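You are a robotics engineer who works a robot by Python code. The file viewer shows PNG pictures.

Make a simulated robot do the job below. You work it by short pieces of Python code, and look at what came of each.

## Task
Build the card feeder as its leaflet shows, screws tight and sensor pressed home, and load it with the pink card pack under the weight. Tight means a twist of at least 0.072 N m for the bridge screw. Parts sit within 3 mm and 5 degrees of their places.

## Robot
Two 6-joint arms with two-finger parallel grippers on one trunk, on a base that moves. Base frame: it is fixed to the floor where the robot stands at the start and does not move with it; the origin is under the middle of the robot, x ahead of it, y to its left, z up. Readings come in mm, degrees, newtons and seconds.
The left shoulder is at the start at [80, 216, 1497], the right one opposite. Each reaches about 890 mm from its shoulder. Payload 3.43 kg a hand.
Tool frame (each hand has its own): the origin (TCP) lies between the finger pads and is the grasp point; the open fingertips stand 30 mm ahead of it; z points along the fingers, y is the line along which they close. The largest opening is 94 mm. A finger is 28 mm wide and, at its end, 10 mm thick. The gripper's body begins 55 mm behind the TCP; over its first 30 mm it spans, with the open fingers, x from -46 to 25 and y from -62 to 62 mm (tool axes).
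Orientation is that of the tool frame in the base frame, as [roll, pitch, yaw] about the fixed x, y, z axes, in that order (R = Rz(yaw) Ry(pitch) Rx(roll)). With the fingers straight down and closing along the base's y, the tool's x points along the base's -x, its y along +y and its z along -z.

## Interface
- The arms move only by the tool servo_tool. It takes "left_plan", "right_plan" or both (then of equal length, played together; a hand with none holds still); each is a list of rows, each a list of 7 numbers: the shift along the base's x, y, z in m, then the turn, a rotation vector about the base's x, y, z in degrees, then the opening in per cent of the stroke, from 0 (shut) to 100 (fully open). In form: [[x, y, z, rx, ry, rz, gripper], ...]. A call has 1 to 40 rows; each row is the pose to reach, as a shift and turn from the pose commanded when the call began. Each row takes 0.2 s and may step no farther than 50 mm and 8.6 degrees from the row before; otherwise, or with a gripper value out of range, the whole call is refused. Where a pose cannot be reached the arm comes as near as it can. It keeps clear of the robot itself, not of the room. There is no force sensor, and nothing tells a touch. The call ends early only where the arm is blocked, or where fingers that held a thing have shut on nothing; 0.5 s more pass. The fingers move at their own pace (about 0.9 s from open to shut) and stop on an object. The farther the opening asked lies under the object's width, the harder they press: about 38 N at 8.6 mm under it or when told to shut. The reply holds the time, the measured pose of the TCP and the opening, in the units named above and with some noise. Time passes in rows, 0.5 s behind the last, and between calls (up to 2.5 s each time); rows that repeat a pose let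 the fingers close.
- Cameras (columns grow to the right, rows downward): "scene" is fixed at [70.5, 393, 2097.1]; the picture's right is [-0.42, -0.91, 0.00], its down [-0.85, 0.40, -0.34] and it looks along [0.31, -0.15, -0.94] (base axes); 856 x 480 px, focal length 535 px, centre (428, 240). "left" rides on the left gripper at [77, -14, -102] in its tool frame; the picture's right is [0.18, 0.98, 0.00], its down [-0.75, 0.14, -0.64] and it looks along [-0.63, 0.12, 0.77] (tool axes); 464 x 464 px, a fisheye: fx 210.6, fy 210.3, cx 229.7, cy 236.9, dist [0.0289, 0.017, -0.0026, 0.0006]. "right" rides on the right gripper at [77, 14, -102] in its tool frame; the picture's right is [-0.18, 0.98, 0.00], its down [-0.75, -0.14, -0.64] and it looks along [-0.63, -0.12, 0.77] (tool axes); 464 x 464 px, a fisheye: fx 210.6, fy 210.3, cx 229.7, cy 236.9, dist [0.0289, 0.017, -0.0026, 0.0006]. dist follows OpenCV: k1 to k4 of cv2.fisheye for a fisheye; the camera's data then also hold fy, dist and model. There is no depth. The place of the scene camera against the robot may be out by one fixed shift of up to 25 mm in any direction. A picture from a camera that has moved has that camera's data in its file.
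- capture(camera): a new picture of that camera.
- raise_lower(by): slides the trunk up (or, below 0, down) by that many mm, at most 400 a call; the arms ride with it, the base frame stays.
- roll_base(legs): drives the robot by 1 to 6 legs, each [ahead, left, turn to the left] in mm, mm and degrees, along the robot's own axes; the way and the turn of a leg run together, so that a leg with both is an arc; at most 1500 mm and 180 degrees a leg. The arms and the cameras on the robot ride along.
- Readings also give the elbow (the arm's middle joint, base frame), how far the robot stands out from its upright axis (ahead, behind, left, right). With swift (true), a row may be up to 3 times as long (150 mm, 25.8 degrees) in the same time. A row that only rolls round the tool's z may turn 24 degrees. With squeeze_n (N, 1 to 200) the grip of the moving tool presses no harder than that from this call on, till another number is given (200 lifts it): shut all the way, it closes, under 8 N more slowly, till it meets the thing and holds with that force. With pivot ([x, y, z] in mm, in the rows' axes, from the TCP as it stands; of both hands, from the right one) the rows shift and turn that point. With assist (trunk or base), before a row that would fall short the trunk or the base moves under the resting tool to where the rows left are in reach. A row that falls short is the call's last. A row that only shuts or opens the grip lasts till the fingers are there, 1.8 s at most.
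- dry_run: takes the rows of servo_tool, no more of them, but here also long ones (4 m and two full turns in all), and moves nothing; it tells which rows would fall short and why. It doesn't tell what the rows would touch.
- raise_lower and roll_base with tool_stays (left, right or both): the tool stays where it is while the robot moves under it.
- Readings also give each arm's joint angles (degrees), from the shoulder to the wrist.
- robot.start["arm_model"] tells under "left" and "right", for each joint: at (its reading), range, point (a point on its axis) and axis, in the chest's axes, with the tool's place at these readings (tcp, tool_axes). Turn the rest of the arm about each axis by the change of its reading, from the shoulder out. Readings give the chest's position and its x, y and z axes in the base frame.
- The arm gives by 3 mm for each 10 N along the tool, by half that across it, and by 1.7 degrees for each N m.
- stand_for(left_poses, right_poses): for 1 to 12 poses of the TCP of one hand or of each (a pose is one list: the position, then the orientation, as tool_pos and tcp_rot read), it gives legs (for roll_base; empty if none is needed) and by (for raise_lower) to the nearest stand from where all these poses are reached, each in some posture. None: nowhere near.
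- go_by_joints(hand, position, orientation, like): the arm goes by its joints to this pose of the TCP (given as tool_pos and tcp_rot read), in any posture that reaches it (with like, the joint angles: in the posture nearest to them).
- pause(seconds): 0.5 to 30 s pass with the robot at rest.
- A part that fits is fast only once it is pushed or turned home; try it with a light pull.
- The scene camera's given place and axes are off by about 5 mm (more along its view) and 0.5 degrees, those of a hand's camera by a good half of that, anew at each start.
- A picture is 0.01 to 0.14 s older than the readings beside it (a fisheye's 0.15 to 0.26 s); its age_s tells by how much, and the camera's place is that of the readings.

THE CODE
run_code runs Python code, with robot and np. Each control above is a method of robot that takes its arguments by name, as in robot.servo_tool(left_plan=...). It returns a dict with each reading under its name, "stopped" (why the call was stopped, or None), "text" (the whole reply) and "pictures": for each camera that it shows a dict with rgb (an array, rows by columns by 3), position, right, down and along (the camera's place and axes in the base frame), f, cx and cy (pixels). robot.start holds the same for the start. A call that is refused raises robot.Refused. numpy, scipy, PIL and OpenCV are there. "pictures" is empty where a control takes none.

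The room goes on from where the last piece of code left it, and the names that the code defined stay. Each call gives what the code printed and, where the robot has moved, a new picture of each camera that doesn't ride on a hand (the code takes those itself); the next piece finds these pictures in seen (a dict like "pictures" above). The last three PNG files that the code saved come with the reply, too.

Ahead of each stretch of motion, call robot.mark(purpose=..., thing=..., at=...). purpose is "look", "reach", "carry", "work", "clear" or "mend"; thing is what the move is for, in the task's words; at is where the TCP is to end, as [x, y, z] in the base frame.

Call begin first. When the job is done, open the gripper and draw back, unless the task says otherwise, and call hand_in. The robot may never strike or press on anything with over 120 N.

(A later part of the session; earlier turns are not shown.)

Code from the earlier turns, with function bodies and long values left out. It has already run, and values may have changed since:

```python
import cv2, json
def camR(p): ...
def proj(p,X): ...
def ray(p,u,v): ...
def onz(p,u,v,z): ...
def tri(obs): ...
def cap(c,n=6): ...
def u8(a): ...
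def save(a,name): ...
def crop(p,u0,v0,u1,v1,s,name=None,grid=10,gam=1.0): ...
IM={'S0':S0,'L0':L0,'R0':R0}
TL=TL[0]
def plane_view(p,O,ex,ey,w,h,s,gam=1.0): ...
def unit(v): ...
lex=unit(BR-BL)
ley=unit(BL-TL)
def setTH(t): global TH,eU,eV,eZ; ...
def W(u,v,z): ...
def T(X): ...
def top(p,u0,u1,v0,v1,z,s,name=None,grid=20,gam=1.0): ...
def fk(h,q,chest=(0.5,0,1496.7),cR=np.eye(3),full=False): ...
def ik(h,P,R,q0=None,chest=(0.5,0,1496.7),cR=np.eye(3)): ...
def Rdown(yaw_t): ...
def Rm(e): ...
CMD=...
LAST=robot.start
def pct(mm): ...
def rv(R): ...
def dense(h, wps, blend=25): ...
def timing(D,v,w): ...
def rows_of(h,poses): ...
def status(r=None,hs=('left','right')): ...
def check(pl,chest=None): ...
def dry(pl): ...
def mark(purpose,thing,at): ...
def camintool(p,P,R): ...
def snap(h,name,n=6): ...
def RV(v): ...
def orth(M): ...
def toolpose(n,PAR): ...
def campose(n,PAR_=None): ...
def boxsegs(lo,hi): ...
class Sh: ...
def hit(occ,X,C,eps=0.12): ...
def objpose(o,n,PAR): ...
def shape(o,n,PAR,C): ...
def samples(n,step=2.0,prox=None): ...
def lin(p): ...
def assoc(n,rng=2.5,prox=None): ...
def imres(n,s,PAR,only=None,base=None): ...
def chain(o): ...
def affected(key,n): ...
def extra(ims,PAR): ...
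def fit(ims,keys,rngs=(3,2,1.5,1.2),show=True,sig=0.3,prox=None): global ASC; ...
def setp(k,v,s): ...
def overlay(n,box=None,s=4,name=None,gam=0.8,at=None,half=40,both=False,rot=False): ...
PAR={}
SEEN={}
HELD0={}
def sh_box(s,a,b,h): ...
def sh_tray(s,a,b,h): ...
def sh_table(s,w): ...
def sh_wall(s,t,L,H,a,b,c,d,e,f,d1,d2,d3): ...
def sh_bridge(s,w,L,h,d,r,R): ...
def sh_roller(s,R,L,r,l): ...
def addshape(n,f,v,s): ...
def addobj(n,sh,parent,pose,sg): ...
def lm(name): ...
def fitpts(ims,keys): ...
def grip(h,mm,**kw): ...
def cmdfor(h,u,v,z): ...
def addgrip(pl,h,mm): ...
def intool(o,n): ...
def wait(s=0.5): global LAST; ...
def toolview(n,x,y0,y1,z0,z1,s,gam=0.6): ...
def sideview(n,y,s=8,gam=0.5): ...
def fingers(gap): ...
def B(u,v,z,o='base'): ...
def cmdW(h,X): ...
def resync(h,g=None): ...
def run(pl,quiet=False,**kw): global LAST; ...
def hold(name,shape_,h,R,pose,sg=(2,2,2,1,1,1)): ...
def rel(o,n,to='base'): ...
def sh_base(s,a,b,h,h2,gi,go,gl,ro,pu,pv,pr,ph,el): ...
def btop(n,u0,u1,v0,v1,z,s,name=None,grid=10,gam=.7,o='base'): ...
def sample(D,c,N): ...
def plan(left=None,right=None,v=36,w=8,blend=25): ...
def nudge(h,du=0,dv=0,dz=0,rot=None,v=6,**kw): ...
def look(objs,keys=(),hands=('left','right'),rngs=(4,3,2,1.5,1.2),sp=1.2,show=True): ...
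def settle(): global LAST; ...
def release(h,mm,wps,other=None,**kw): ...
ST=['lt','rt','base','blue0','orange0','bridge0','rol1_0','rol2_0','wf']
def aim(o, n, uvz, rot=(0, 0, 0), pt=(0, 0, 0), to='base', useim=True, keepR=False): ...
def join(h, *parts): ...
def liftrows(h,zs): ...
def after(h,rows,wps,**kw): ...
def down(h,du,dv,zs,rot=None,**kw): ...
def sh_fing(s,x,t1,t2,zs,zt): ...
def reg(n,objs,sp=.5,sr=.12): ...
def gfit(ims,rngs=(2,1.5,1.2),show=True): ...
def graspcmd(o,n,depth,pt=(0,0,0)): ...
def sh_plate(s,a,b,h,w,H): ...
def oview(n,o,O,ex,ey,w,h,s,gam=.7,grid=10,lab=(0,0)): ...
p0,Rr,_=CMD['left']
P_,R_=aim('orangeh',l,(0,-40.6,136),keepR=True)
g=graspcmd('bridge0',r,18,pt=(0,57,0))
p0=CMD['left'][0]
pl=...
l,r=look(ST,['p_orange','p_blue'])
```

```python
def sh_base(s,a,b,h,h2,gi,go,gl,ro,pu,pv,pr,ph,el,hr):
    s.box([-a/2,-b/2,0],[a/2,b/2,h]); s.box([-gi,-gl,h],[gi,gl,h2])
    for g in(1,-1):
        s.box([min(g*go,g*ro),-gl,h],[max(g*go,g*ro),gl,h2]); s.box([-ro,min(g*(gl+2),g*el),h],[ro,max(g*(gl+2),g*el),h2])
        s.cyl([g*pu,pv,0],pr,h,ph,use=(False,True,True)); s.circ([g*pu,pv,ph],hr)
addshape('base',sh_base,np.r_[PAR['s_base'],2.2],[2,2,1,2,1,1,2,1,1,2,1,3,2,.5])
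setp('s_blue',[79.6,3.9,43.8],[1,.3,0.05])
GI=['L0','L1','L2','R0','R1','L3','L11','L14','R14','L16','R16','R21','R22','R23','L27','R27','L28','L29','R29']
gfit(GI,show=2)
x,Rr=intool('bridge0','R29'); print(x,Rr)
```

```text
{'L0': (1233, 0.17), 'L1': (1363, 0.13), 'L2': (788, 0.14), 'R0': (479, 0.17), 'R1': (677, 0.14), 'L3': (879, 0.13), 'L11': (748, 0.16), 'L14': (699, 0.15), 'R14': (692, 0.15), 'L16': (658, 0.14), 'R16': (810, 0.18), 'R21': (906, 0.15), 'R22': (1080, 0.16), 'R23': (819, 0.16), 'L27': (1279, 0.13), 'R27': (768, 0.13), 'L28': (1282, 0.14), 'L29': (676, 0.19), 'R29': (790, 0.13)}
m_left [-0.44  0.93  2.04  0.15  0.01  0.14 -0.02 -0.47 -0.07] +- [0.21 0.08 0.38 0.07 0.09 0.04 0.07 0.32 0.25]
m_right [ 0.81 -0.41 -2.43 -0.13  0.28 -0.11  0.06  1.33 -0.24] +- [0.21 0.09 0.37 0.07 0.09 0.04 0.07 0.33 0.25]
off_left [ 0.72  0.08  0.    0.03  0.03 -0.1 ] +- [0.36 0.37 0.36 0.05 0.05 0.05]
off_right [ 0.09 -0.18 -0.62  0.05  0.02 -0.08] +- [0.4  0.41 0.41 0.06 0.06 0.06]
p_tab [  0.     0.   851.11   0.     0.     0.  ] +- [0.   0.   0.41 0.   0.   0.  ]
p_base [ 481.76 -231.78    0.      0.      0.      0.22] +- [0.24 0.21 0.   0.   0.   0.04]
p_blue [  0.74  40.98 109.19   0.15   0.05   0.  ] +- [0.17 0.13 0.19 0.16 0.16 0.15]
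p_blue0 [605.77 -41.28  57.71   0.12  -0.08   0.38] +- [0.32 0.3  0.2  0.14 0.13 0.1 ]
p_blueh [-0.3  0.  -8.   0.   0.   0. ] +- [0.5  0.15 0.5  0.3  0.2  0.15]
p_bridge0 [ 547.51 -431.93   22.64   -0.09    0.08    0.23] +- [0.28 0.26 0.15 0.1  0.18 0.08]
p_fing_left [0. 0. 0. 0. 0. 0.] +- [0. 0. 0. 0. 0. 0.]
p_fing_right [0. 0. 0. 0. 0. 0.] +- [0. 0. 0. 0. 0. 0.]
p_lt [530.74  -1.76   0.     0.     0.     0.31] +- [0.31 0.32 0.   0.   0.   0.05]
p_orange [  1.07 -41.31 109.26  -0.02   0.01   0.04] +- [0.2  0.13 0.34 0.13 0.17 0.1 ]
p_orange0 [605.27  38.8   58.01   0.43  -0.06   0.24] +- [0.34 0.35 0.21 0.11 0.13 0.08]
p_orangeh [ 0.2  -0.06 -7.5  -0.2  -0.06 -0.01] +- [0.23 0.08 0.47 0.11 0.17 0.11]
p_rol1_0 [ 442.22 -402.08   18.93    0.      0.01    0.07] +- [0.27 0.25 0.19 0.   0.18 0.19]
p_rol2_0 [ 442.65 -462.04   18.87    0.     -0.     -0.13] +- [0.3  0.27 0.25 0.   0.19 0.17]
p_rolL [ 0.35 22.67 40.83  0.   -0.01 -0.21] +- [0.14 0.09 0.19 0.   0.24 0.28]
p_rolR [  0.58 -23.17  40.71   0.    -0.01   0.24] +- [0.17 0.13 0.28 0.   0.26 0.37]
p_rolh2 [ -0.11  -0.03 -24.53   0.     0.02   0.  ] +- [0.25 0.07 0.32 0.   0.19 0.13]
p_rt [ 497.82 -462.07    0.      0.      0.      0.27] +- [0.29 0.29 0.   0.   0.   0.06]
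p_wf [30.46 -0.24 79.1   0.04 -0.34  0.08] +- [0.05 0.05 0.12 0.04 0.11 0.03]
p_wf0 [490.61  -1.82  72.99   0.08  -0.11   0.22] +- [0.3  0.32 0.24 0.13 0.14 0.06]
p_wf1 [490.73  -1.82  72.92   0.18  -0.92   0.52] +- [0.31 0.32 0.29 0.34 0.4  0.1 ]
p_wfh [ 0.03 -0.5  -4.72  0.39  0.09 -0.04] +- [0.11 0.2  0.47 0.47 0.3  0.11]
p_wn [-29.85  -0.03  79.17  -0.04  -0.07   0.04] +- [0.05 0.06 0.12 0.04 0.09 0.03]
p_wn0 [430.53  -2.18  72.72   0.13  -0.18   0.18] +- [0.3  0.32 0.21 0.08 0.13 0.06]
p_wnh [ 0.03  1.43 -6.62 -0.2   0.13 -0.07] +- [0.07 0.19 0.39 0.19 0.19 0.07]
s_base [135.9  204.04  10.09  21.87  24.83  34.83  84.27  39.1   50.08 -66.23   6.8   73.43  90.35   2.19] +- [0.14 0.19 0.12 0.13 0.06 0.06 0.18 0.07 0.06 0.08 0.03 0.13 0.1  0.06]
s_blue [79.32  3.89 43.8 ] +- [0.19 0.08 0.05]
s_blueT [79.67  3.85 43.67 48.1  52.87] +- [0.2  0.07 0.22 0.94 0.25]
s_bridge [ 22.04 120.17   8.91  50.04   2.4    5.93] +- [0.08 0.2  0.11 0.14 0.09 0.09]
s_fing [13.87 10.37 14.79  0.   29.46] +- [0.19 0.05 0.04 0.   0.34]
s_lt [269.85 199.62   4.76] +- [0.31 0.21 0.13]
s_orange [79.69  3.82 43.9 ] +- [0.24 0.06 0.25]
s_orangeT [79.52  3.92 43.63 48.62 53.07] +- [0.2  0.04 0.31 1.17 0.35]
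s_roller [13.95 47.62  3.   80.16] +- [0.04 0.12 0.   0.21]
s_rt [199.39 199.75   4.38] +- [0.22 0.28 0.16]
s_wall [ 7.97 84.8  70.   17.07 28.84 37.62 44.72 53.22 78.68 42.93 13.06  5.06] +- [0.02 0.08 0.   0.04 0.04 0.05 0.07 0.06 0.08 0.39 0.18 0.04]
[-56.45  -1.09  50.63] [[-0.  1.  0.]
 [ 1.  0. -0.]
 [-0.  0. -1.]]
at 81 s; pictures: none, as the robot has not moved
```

```python
g=CMD['right'][0]+W(-1.0,0,-32.3)
pl=plan(right=[(g,Rdown(90.1))],v=15); check(pl)
run(addgrip(pl,'right',0)); settle()
ST.remove('bridge0'); hold('brh','bridge','right',Rdown(90),[0,-56.5,-18.3,0,0,0],(.2,1.5,1.5,1,.3,.3))
l,r=look(ST+['brh'],['p_brh']); print(LAST['right_finger_gap'])
assert 19<LAST['right_finger_gap']<22.5
overlay(r,(150,130,330,290),4.4,'a.png',gam=.7,both=True)
P_,R_=aim('brh',r,(0,-66.2,82.4+9),rot=(0,0,90))
R_=Rdown(180.2); 
mark('carry','bridge',P_-[0,0,9])
p0=CMD['right'][0]
pl=after('right',liftrows('right',[3,10,22]),[(np.r_[p0[:2],P_[2]+10]+W(-15,0,0),Rdown(100)),(P_+W(10,-22,16),Rdown(175)),(P_+W(0,0,14),R_),(P_,None)],v=30,w=7.5,blend=20); check(pl)
run(pl); settle()
l,r=look(ST+['brh'],['p_brh']); print(rel('brh',r))
overlay(r,(150,130,330,290),4.4,'b.png',gam=.7,both=True);overlay(l,(10,190,110,290),7,'c.png',gam=.7,both=True);
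```

```text
right 5 rows; worst 0.0 qmin [  3.  33.   0.  37.   0. -80.  74.] qmax [  3.  36.   0.  47.   0. -73.  74.]
right uvz [ 546.04 -374.92  891.4 ] err [-0.5  -0.79 -1.53] rot err [-0.   0.3  0.5] gap 20.9 q [3.2, 36.7, 0.0, 35.8, -0.1, -72.8, 73.7]
t 82.9 chest [0.9, 0.8, 1497.9] stopped None
{'L30': (683, 0.19), 'R30': (597, 0.17)}
im_L30 [0.89 0.8  0.29 0.12 0.12 0.  ] +- [0.1  0.09 0.1  0.03 0.05 0.03]
im_R30 [ 0.5  -1.13 -0.6   0.04  0.16  0.29] +- [0.05 0.05 0.08 0.05 0.04 0.04]
p_brh [ -0.07 -56.24 -17.66   0.27  -0.02   0.12] +- [0.11 0.56 0.48 0.5  0.29 0.2 ]
20.9
right 19 rows; worst 0.0 qmin [  -3.    7.    0.   38.    0. -103.  -10.] qmax [  3.  36.   0.  95.   0. -74.  74.]
right uvz [ 425.64 -297.35  960.6 ] err [ 0.54 -0.67 -0.51] rot err [-0.   0.2  0.1] gap 20.9 q [-2.7, 7.4, 0.0, 93.5, -0.1, -101.1, -10.2]
t 87.5 chest [1.3, 1.2, 1497.3] stopped None
{'L31': (616, 0.2), 'R31': (542, 0.23)}
im_L31 [0.74 0.88 0.36 0.11 0.12 0.01] +- [0.1  0.09 0.11 0.03 0.05 0.04]
im_R31 [ 1.19 -0.34 -0.45  0.04  0.05 -0.1 ] +- [0.15 0.11 0.12 0.04 0.06 0.06]
p_brh [ -0.18 -56.13 -17.64   0.49  -0.01   0.04] +- [0.14 0.43 0.46 0.47 0.3  0.23]
[  0.47 -65.43  91.23   0.45   0.44  90.  ]
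at 88 s; pictures: scene, a.png, b.png, c.png
```

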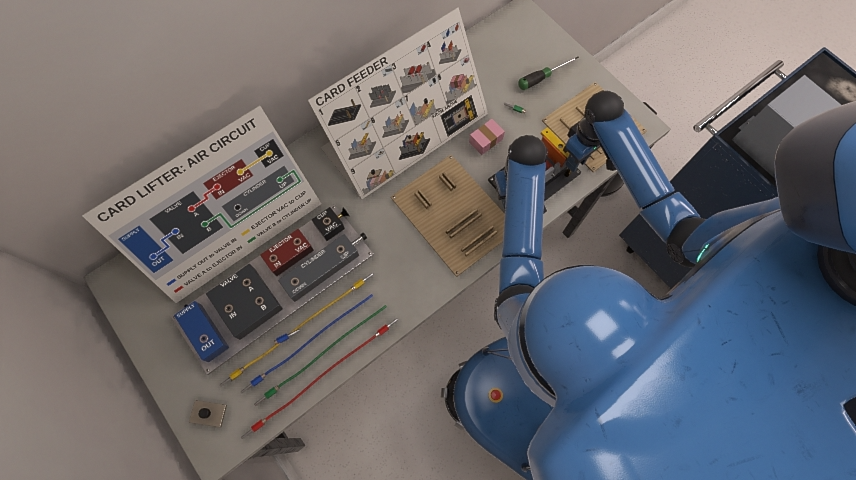

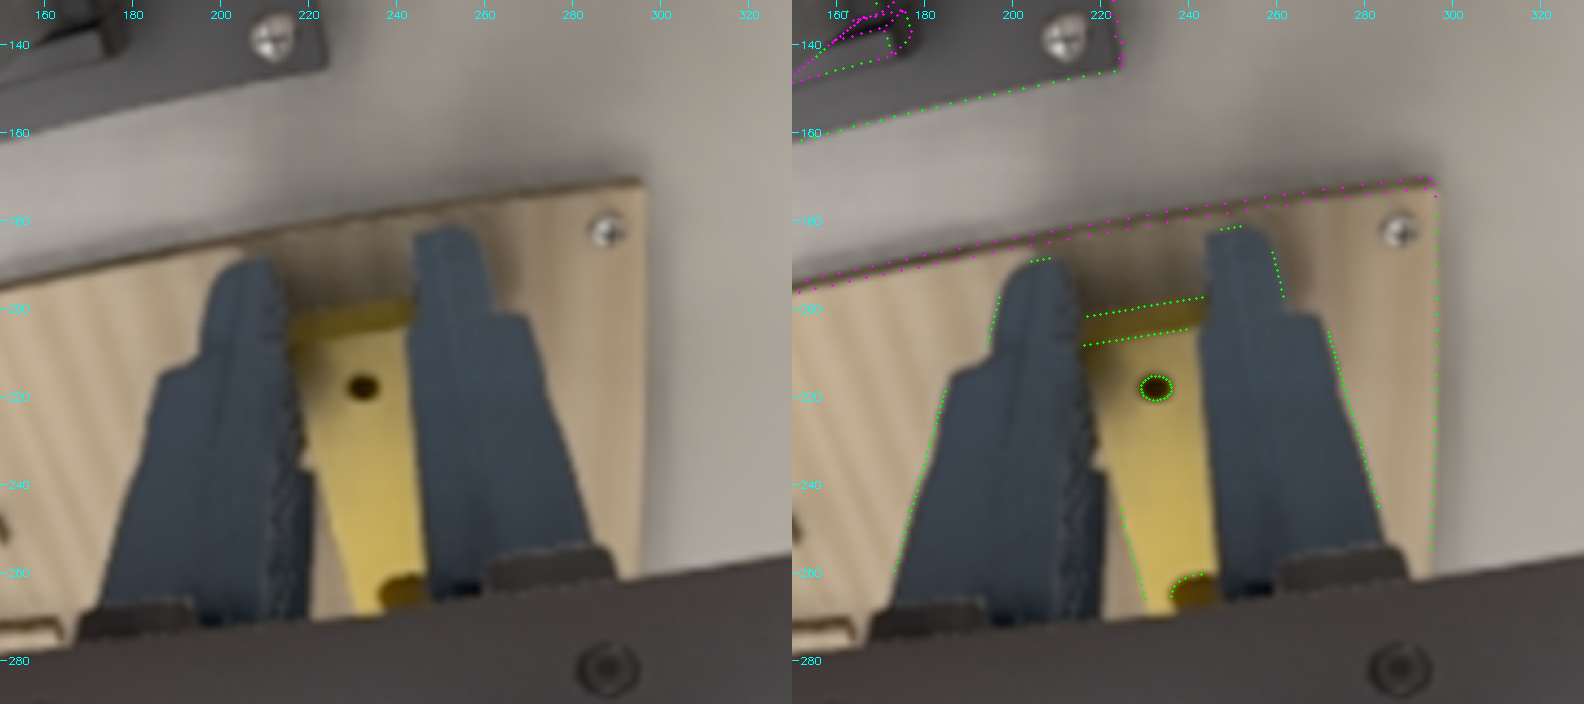

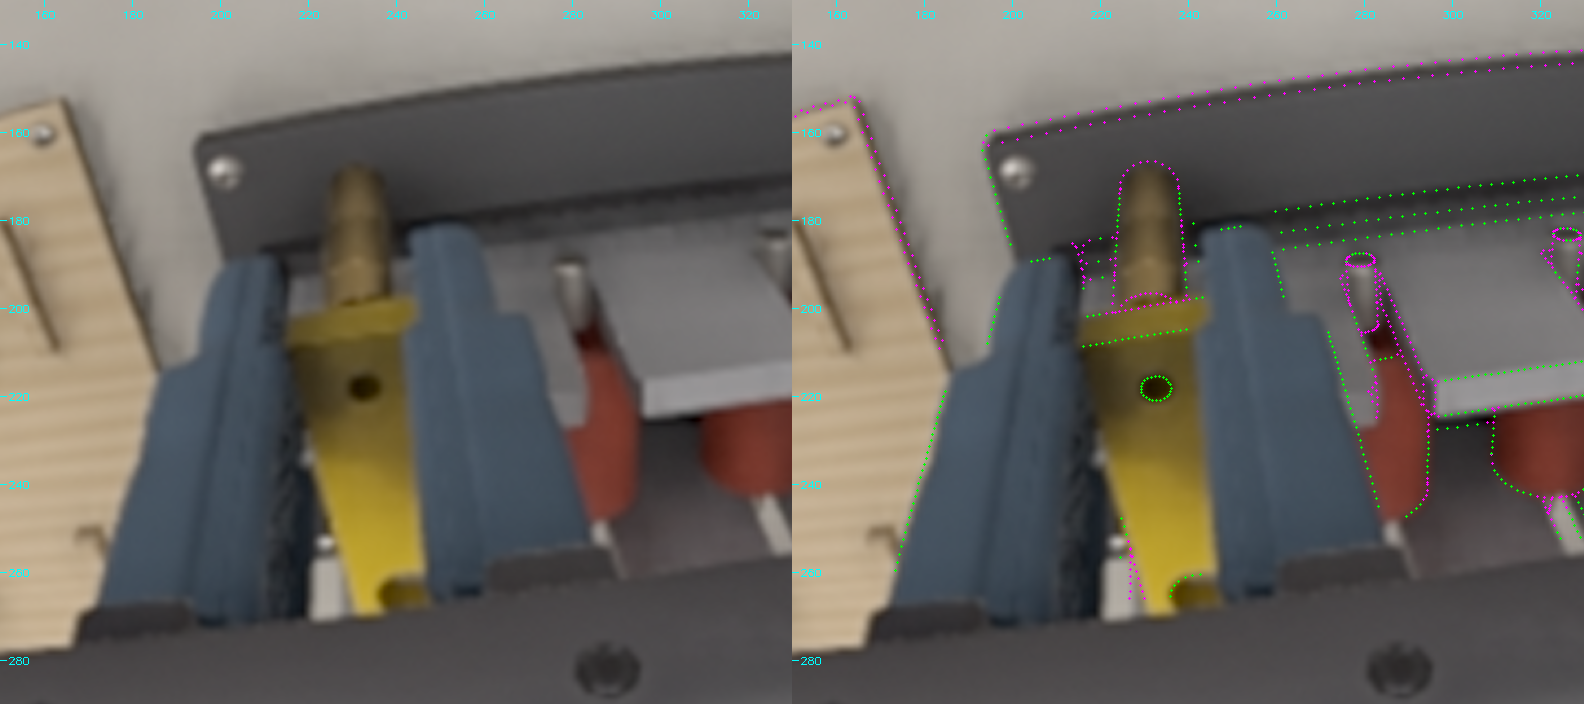

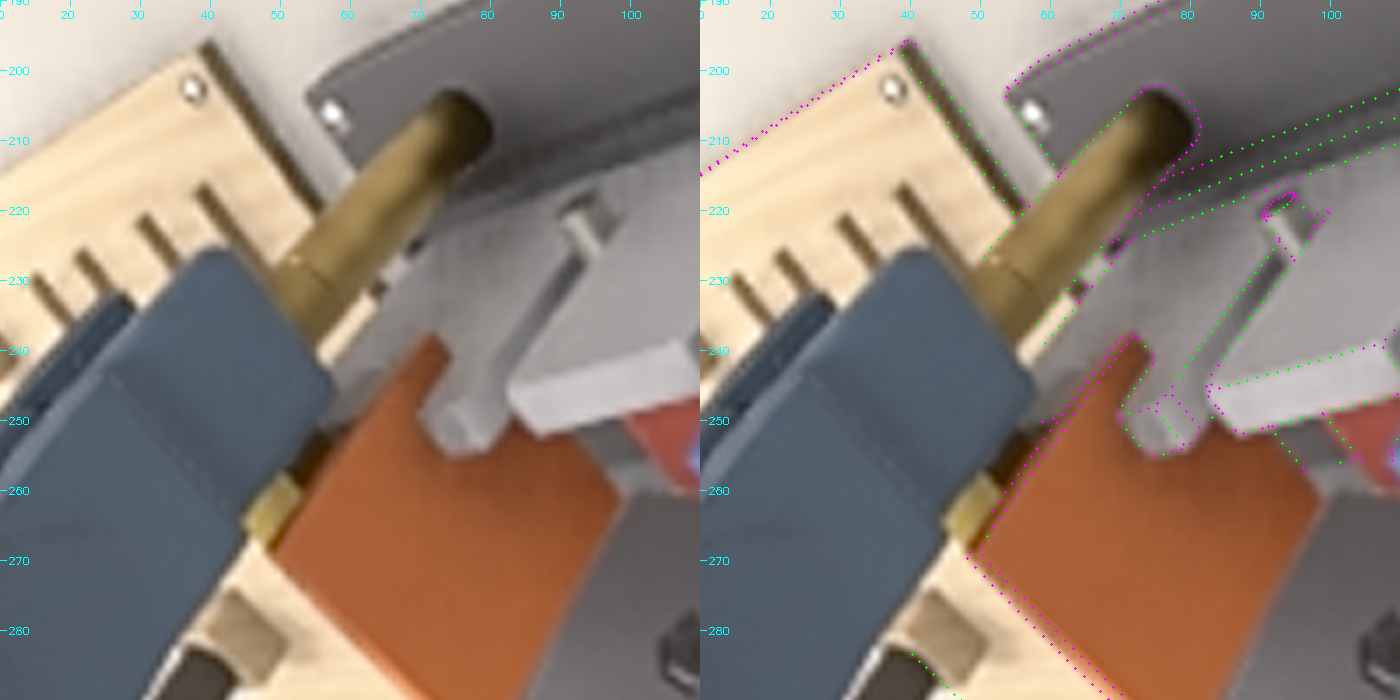

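```python
x,Rr=intool('bridge0','R30'); print(x,rv(HELD0['brh'].T@Rr))
setp('p_brh',[0,x[0],-x[2],0.2,0,0],(.1,.25,.25,.4,.2,.15))
fit(['R30',r],['im_R30','im_'+r,'p_brh'],(2,1.5)); 
def holes(o,n):
    Pb,Rb=objpose('base',n,PAR); p,R=objpose(o,n,PAR); s=PAR['s_base']; d=PAR['s_bridge'][3]
    H=np.array([Rb.T@(p+R@np.array([0,k*d,-4.5])-Pb) for k in(1,-1)]); H=H[np.argsort(H[:,0])]
    return H-[[-s[8],s[9],-4.5],[s[8],s[9],-4.5]]
H=holes('brh',r); print(H)
m=H.mean(0)
down('right',-m[0],-m[1],[1,4,6.4,6.6]); settle()
l,r=look(ST+['brh'],['p_brh']); print(holes('brh',r))
```

```text
[-56.51  -0.02  17.92] [-0.15 -0.13 -0.24]
{'R30': (617, 0.17), 'R31': (554, 0.24)}
im_R30 [ 0.49 -1.14 -0.6   0.05  0.16  0.28] +- [0.06 0.05 0.08 0.05 0.04 0.04]
im_R31 [ 1.2  -0.34 -0.45  0.04  0.05 -0.1 ] +- [0.15 0.12 0.12 0.04 0.06 0.06]
p_brh [ -0.1  -56.39 -17.93   0.37  -0.01   0.06] +- [0.07 0.18 0.19 0.25 0.2  0.12]
[[ 0.75  0.85 91.32]
 [ 0.68  0.9  90.55]]
right uvz [ 424.58 -299.78  953.9 ] err [ 0.2  -2.22 -0.61] rot err [-0.1  0.2  0.1] gap 20.9 q [-2.6, 7.0, 0.0, 92.8, -0.1, -99.9, -10.3]
t 88.8 chest [1.1, 1.6, 1497.2] stopped None
{'L32': (605, 0.22), 'R32': (627, 0.21)}
im_L32 [ 0.92  0.91  0.18  0.11  0.12 -0.01] +- [0.11 0.1  0.11 0.03 0.05 0.04]
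im_R32 [-0.33 -0.22 -0.33  0.05  0.11 -0.14] +- [0.13 0.1  0.11 0.04 0.05 0.05]
p_brh [ -0.03 -56.41 -17.94   0.29  -0.01   0.02] +- [0.09 0.17 0.19 0.28 0.2  0.13]
[[-1.5   0.22 84.77]
 [-1.58  0.12 84.02]]
at 89 s; pictures: scene
```

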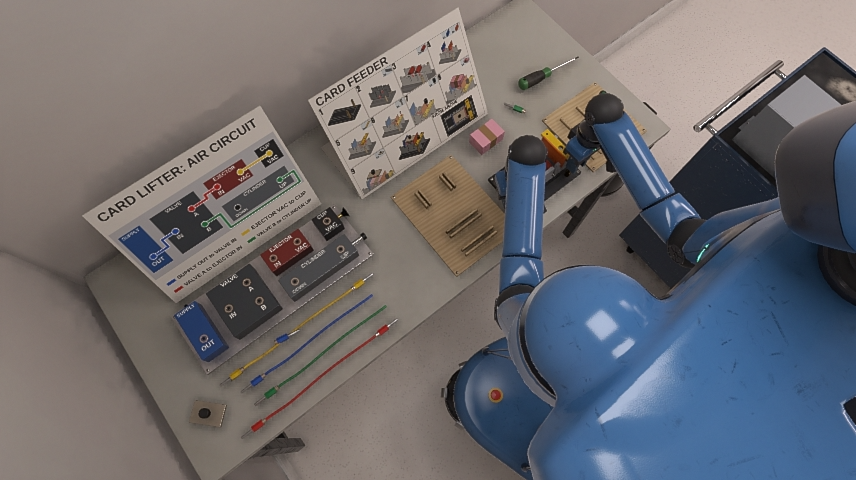

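```python
overlay('R31',(120,100,420,270),5,'a.png',gam=.6); overlay('R32',(120,100,420,270),5,'b.png',gam=.6)
save(np.hstack([crop(IM['L31'],10,190,110,290,7,gam=.6),crop(IM['L32'],10,190,110,290,7,gam=.6)]),'c.png')
```

```text
at 89 s; pictures: a.png, b.png, c.png
```

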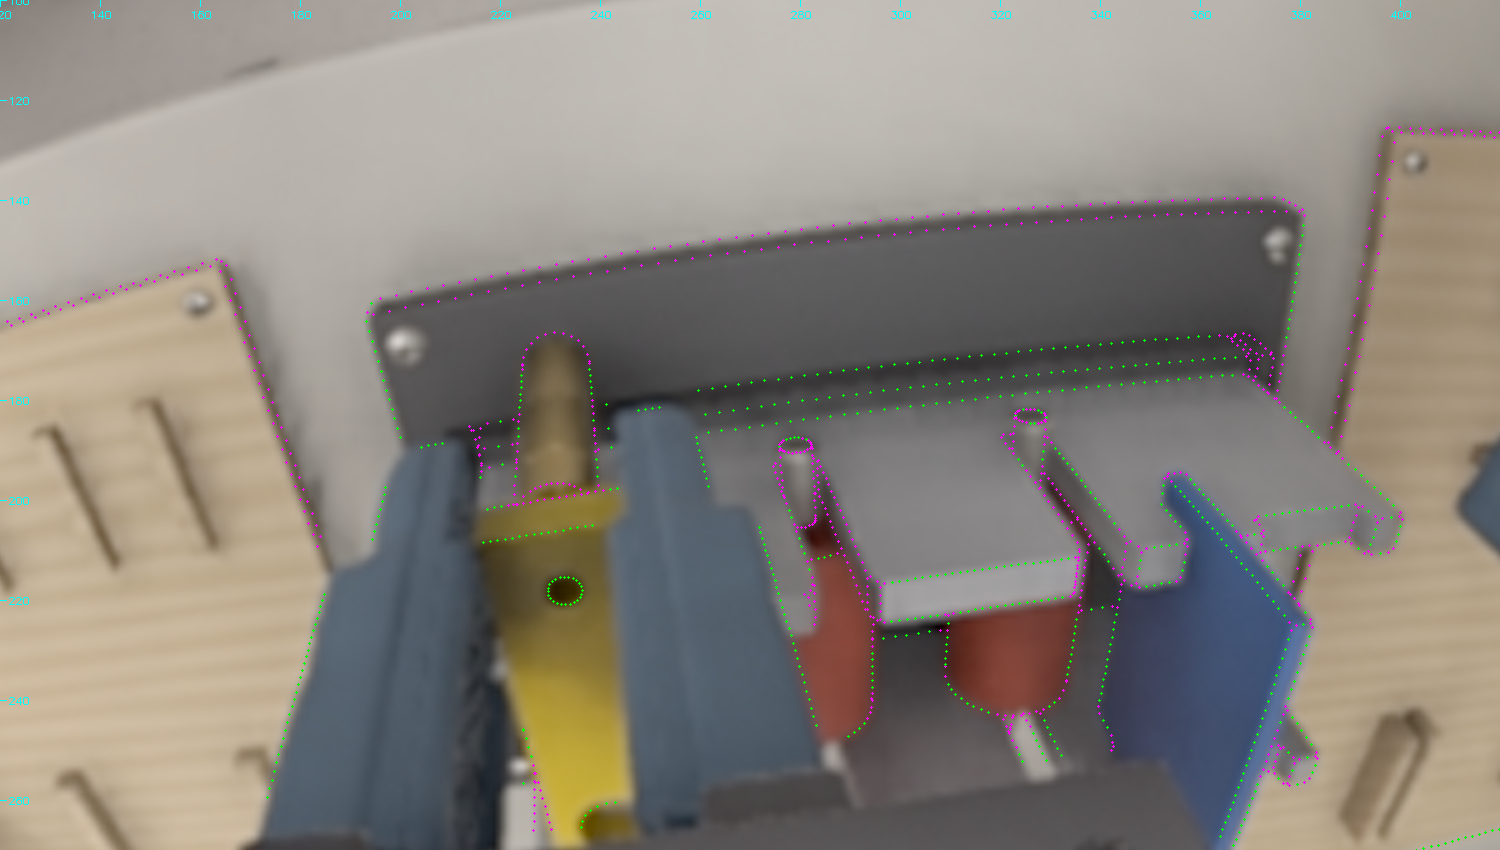

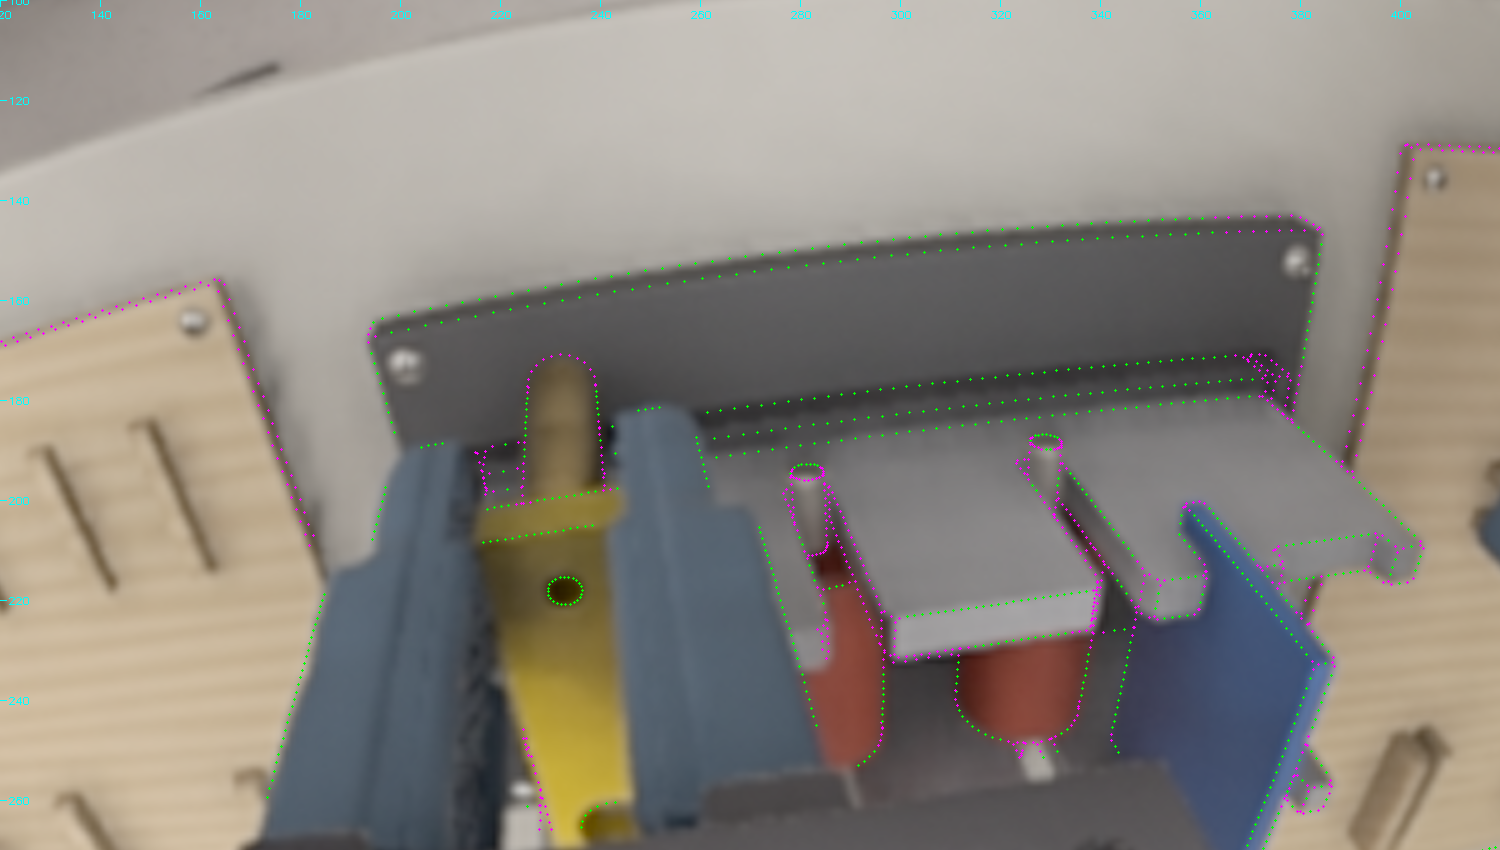

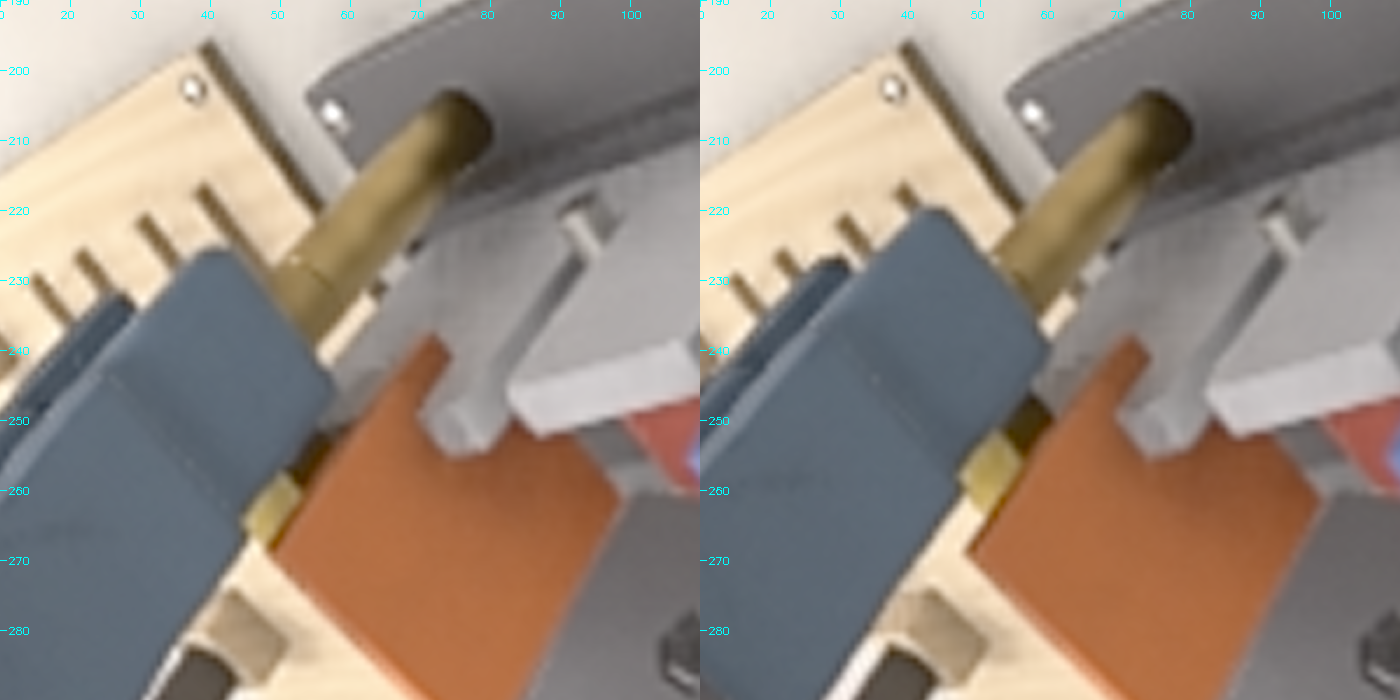

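```python
down('right',1.1,-.15,[.3,.5]); settle()
l,r=look(ST+['brh'],['p_brh']); print(holes('brh',r))
```

```text
right uvz [ 424.58 -298.44  952.4 ] err [-0.9  -0.74 -1.61] rot err [-0.   0.2  0.1] gap 20.9 q [-2.5, 7.2, 0.0, 92.5, -0.1, -99.8, -10.4]
t 89.8 chest [0.3, -0.2, 1496.8] stopped None
{'L33': (602, 0.21), 'R33': (636, 0.21)}
im_L33 [ 1.02  1.29  0.12  0.08  0.13 -0.04] +- [0.11 0.1  0.11 0.03 0.05 0.04]
im_R33 [-0.52 -0.35 -0.08  0.08  0.08 -0.08] +- [0.13 0.1  0.1  0.04 0.06 0.05]
p_brh [ -0.03 -56.43 -17.96   0.26  -0.     0.02] +- [0.09 0.17 0.19 0.27 0.2  0.13]
[[-0.55 -0.05 84.47]
 [-0.63 -0.06 83.83]]
at 90 s; pictures: scene
```

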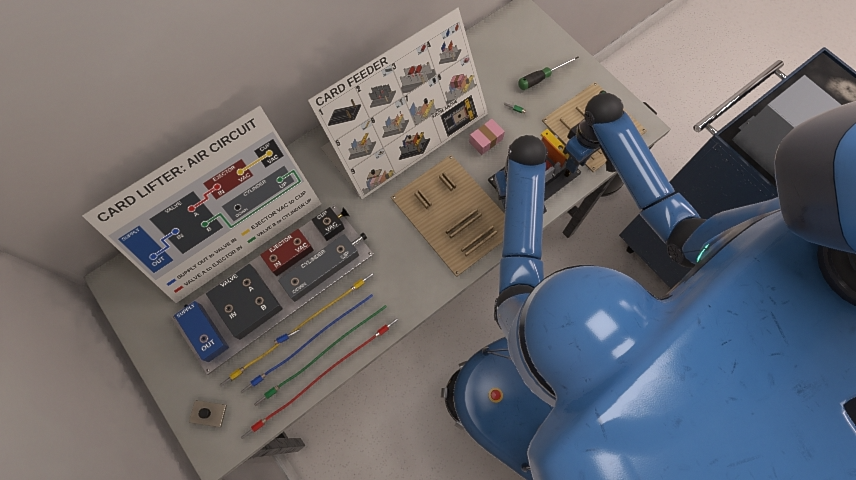

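```python
down('right',.6,.05,[.2,.8,1.4]); settle()
l,r=look(ST+['brh'],['p_brh']); print(holes('brh',r))
def drawpts(n,Xs,box,s,gam=.6):
    a=crop(IM[n],*box,s,gam=gam); uv=proj(campose(n),np.array(Xs))
    for x in uv.reshape(-1,2): cv2.circle(a,(int(round((x[0]-box[0])*s)),int(round((x[1]-box[1])*s))),1,(0,255,0),-1)
    return a
def fingerpts(n,k=1):
    P,R=toolpose(n,PAR); g=IM[n]['gap']/2
    return [P+R@np.array([x,k*(g+y),z]) for x,y in((-13.9,10.3),(13.9,0.5)) for z in np.arange(2,30,1.5)]+[P+R@np.array([x,k*(g+8),29.5]) for x in np.arange(-13,14,1.5)]
save(np.hstack([drawpts(l,fingerpts(r),(20,200,80,280),11),overlay(l,(20,200,80,280),11,gam=.6)]),'a.png')
```

```text
right uvz [ 425.18 -299.4   952.2 ] err [-0.9  -1.74 -0.41] rot err [-0.2 -0.1  0.1] gap 20.9 q [-2.6, 7.2, 0.0, 92.4, -0.1, -99.5, -10.2]
t 91.2 chest [0.1, -0.3, 1496.8] stopped None
{'L34': (612, 0.22), 'R34': (645, 0.23)}
im_L34 [ 0.82  1.23  0.17  0.09  0.1  -0.03] +- [0.1  0.1  0.11 0.03 0.05 0.04]
im_R34 [ 0.18  0.03  0.94 -0.02 -0.11 -0.14] +- [0.13 0.1  0.1  0.04 0.06 0.05]
p_brh [ -0.02 -56.41 -17.93   0.28  -0.01   0.01] +- [0.09 0.18 0.2  0.28 0.2  0.13]
[[ 0.79  0.34 84.15]
 [ 0.72  0.22 83.81]]
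at 92 s; pictures: scene, a.png
```

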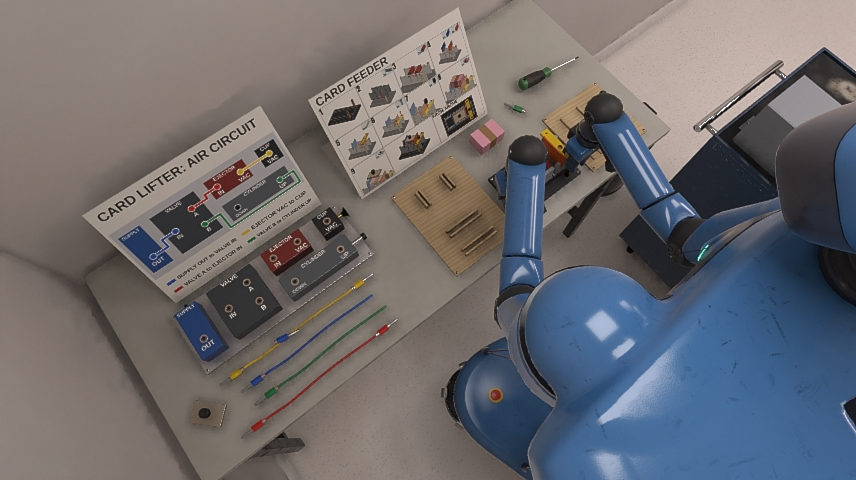

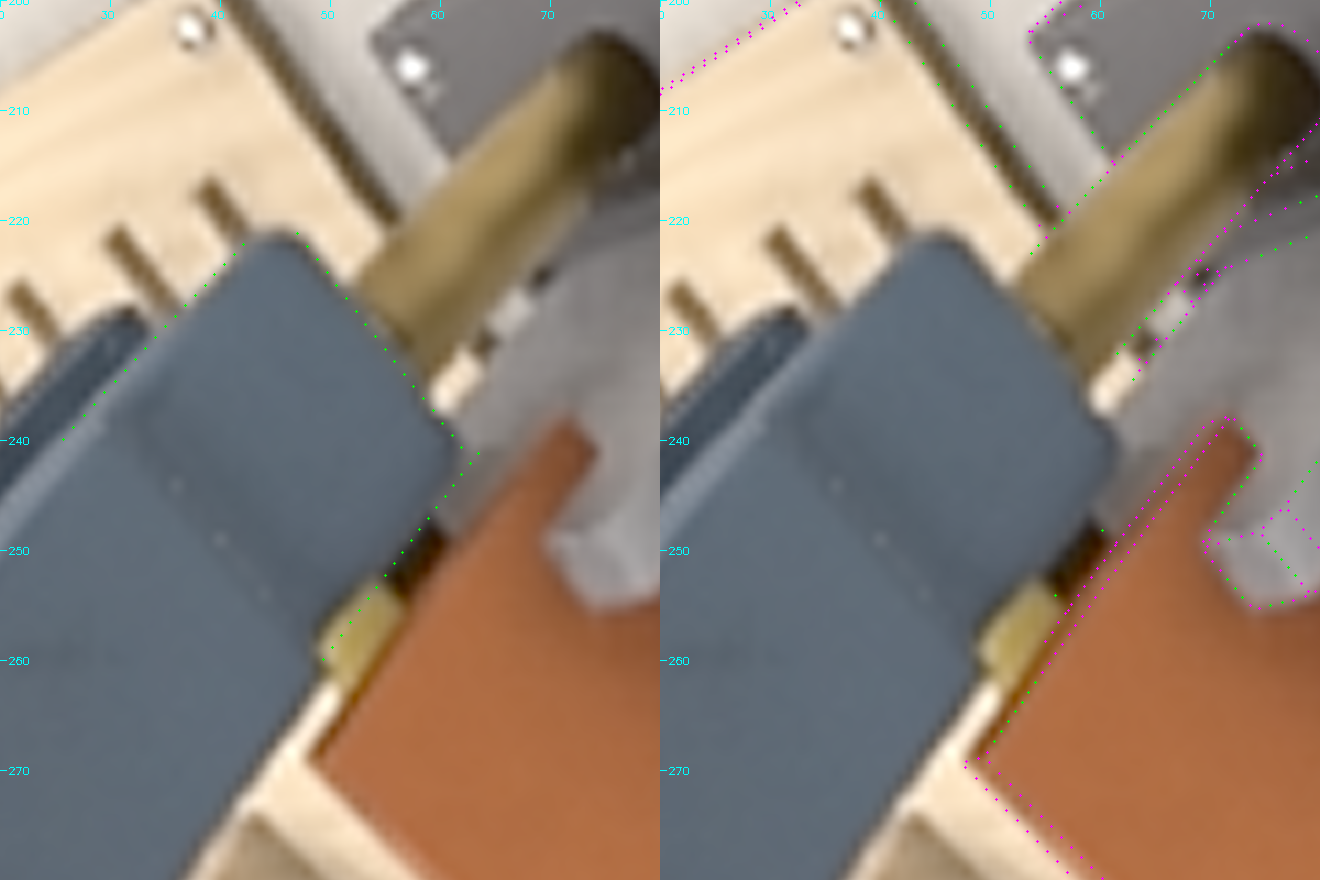

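```python
down('right',-.35,-.2,[-.5,-.7]); settle()
l,r=look(ST+['brh'],['p_brh']); print(holes('brh',r))
```

```text
right uvz [ 424.88 -299.84  952.3 ] err [-0.86 -1.99 -1.01] rot err [-0.1 -0.   0.1] gap 20.9 q [-2.5, 7.2, 0.0, 92.4, 0.0, -99.6, -10.4]
t 92.2 chest [0.3, -0.2, 1496.7] stopped None
{'L35': (615, 0.21), 'R35': (636, 0.21)}
im_L35 [ 1.04  1.29  0.15  0.1   0.12 -0.04] +- [0.1  0.1  0.11 0.03 0.05 0.04]
im_R35 [ 0.12 -0.2   0.36  0.03 -0.08 -0.08] +- [0.13 0.1  0.1  0.04 0.06 0.05]
p_brh [ -0.03 -56.44 -17.97   0.26  -0.     0.02] +- [0.09 0.17 0.2  0.28 0.2  0.13]
[[ 0.4  -0.07 84.21]
 [ 0.33 -0.07 83.85]]
at 93 s; pictures: scene
```

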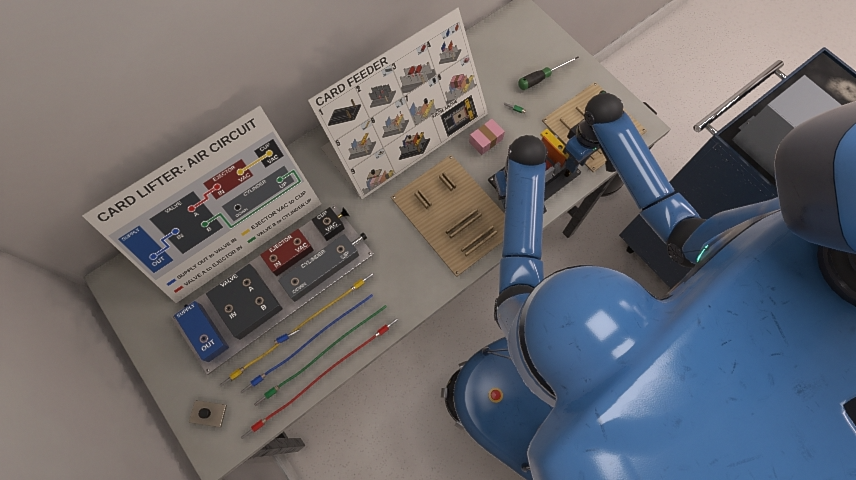

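```python
xs=tri([(campose('R1'),179.6,161.8),(campose('R0'),272.8,218.3),(campose('R16'),159.7,195),(campose('R23'),181,152.8),(campose('L0'),45.7,75.4)]); print(T(xs[0]),xs[1])
def montage(ns,X,half,s,cols=4,ov=False,gam=.8):
    out=[]
    for n in ns:
        c=np.round(proj(campose(n),X)); box=(c[0]-half,c[1]-half,c[0]+half,c[1]+half)
        a=overlay(n,box,s,gam=gam) if ov else crop(IM[n],*box,s,gam=gam); cv2.putText(a,n,(30,40),0,.6,(255,255,255),1); out.append(a)
    while len(out)%cols: out.append(np.zeros_like(out[0]))
    return np.vstack([np.hstack(out[i:i+cols]) for i in range(0,len(out),cols)])
save(montage(['R0','R1','R16','R17','R20','R23','L29','L0'],xs[0],20,10),'a.png')
save(montage(['L2','L3'],TL+lex*205+ley*122,20,14,2),'b.png')
```

```text
[ 433.21 -522.6   874.76] [[-0.4, 0.3], [-0.1, 0.4], [0.5, -0.7], [0.2, 0.3], [-0.6, -0.1]]
at 93 s; pictures: a.png, b.png
```

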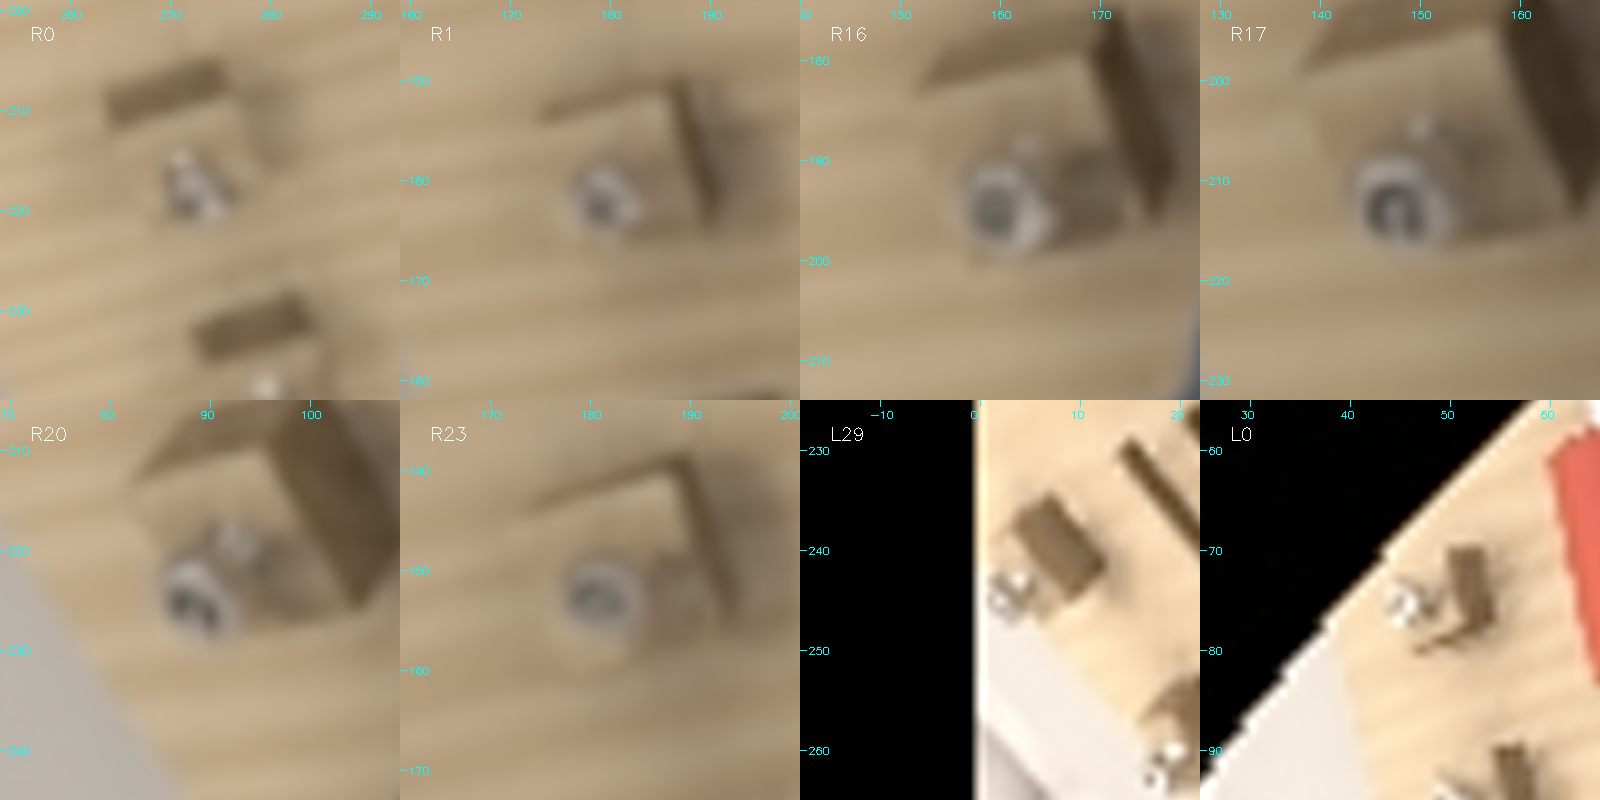

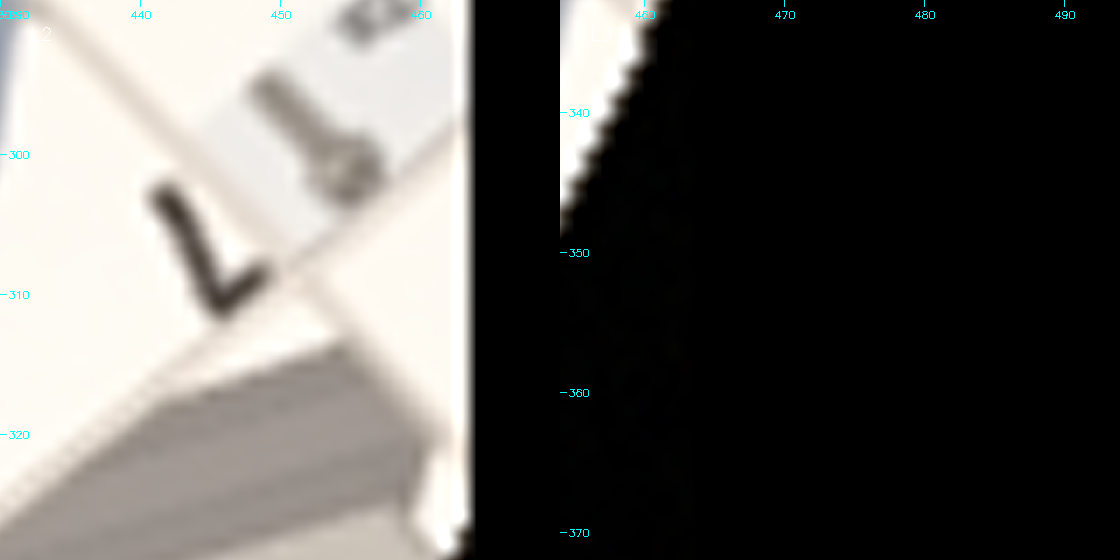

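```python
addobj('bridge','bridge','base',[0.35,-66.3,84,0,0,90],[2,1,1,.2,.3,1]); ST.append('bridge')
def sh_screw(s,R,h,r,L,sr):
    s.cyl([0,0,0],R,-h,0); s.circ([0,0,0],sr); s.cyl([0,0,0],r,-h-L,-h,use=(True,None,True))
addshape('screw',sh_screw,[3.8,4,2,16,2],[.5,.5,.1,1,.4])
addshape('blk',sh_tray,[16,16,10],[2,2,2])
addobj('blk1','blk','rt',[-65,-60,4.6,0,0,0],[2,2,.3,0,0,0]); addobj('blk2','blk','rt',[-20,-60,4.6,0,0,0],[2,2,.3,0,0,0])
addobj('sc1_0','screw','blk1',[0,0,20,0,0,0],[.5,.5,1.5,1,1,0]); addobj('sc2_0','screw','blk2',[0,0,20,0,0,0],[.5,.5,1.5,1,1,0])
SC=['blk1','blk2','sc1_0','sc2_0']; ST+=SC
print(T(B(0,0,0,'sc1_0')))
mark('clear','bridge',CMD['right'][0]+[0,0,30])
grip('right',31,quiet=True)
g=cmdW('right',B(0,0,0,'sc1_0'))+[0,0,24]
mark('reach','bridge screw',g)
p0=CMD['right'][0]
pl=plan(right=[(p0+[0,0,32],None),(p0+W(3,-70,32),None),(g+[0,0,45],None,20),(g+[0,0,14],None)],v=34,blend=16); check(pl)
run(pl); settle()
l,r=look(ST,['p_'+o for o in SC]+['s_blk','p_bridge'])
for n in ['R0','R1','R16','R17','R20','R23']: SEEN[n]+= [o for o in SC if o not in SEEN[n]]
fit(['R0','R1','R16','R17','R20','R23',r],['p_'+o for o in SC]+['s_blk','s_screw','im_R17','im_R20'],(2,1.5,1.2))
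save(montage(['R16','R17','R20',r],B(0,0,-5,'sc1_0'),20,10,ov=True),'a.png')
overlay(r,(170,140,300,280),6,'b.png',both=True); overlay(l,(20,200,100,290),9,'c.png',gam=.7,both=True);
print(intool('sc1_0',r)[0],intool('blk1',r)[0])
```

```text
[ 433.1  -522.37  875.71]
right 12 rows; worst 0.0 qmin [  -3.    7.    0.   60.   -0. -105.  -36.] qmax [ 23.  25.   0.  97.   0. -85. -10.]
right uvz [ 433.  -523.5  915. ] err [-0.01 -1.31  0.68] rot err [-0.   0.2  0. ] gap 20.6 q [23.6, 24.8, 0.0, 60.4, 0.0, -85.2, -36.6]
t 96.3 chest [0.6, -0.6, 1496.8] stopped None
{'L36': (722, 0.19), 'R36': (474, 0.13)}
im_L36 [ 1.2   1.09  0.09  0.12  0.15 -0.07] +- [0.1  0.09 0.1  0.03 0.04 0.03]
im_R36 [-0.89 -0.9   0.3   0.07  0.07 -0.07] +- [0.27 0.19 0.27 0.07 0.07 0.06]
p_blk1 [-65.1  -60.83   4.56   0.     0.     0.  ] +- [0.33 0.41 0.26 0.   0.   0.  ]
p_blk2 [-19.44 -60.58   4.67   0.     0.     0.  ] +- [0.39 0.41 0.26 0.   0.   0.  ]
p_sc1_0 [ 0.  0. 20.  0.  0.  0.] +- [0.5 0.5 1.5 1.  1.  0. ]
p_sc2_0 [ 0.  0. 20.  0.  0.  0.] +- [0.5 0.5 1.5 1.  1.  0. ]
s_blk [17.45 16.35 11.  ] +- [0.6  0.73 0.27]
p_bridge [  0.14 -66.29  84.08  -0.06   0.13  90.  ] +- [0.32 0.28 0.21 0.19 0.21 0.51]
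{'R0': (509, 0.17), 'R1': (693, 0.14), 'R16': (850, 0.17), 'R17': (772, 0.18), 'R20': (702, 0.22), 'R23': (830, 0.16), 'R36': (476, 0.13)}
p_blk1 [-64.57 -60.12   4.68   0.     0.     0.  ] +- [0.12 0.12 0.21 0.   0.   0.  ]
p_blk2 [-19.59 -60.04   4.8    0.     0.     0.  ] +- [0.17 0.16 0.21 0.   0.   0.  ]
p_sc1_0 [-0.04  0.01 19.85  0.    0.    0.  ] +- [0.44 0.48 0.84 1.   1.   0.  ]
p_sc2_0 [-0.07  0.02 19.16 -0.   -0.    0.  ] +- [0.48 0.49 0.69 1.   1.   0.  ]
s_blk [17.73 17.37 11.3 ] +- [0.11 0.14 0.12]
s_screw [ 3.91  4.11  2.   16.    2.  ] +- [0.45 0.46 0.1  1.   0.4 ]
im_R17 [ 0.05 -0.19 -0.32  0.05 -0.07 -0.1 ] +- [0.08 0.06 0.1  0.04 0.06 0.03]
im_R20 [ 0.62 -0.31  0.37  0.1  -0.02 -0.08] +- [0.06 0.07 0.07 0.03 0.05 0.03]
[-1.35  0.77 38.37] [-1.42  0.75 58.22]
at 97 s; pictures: scene, a.png, b.png, c.png
```

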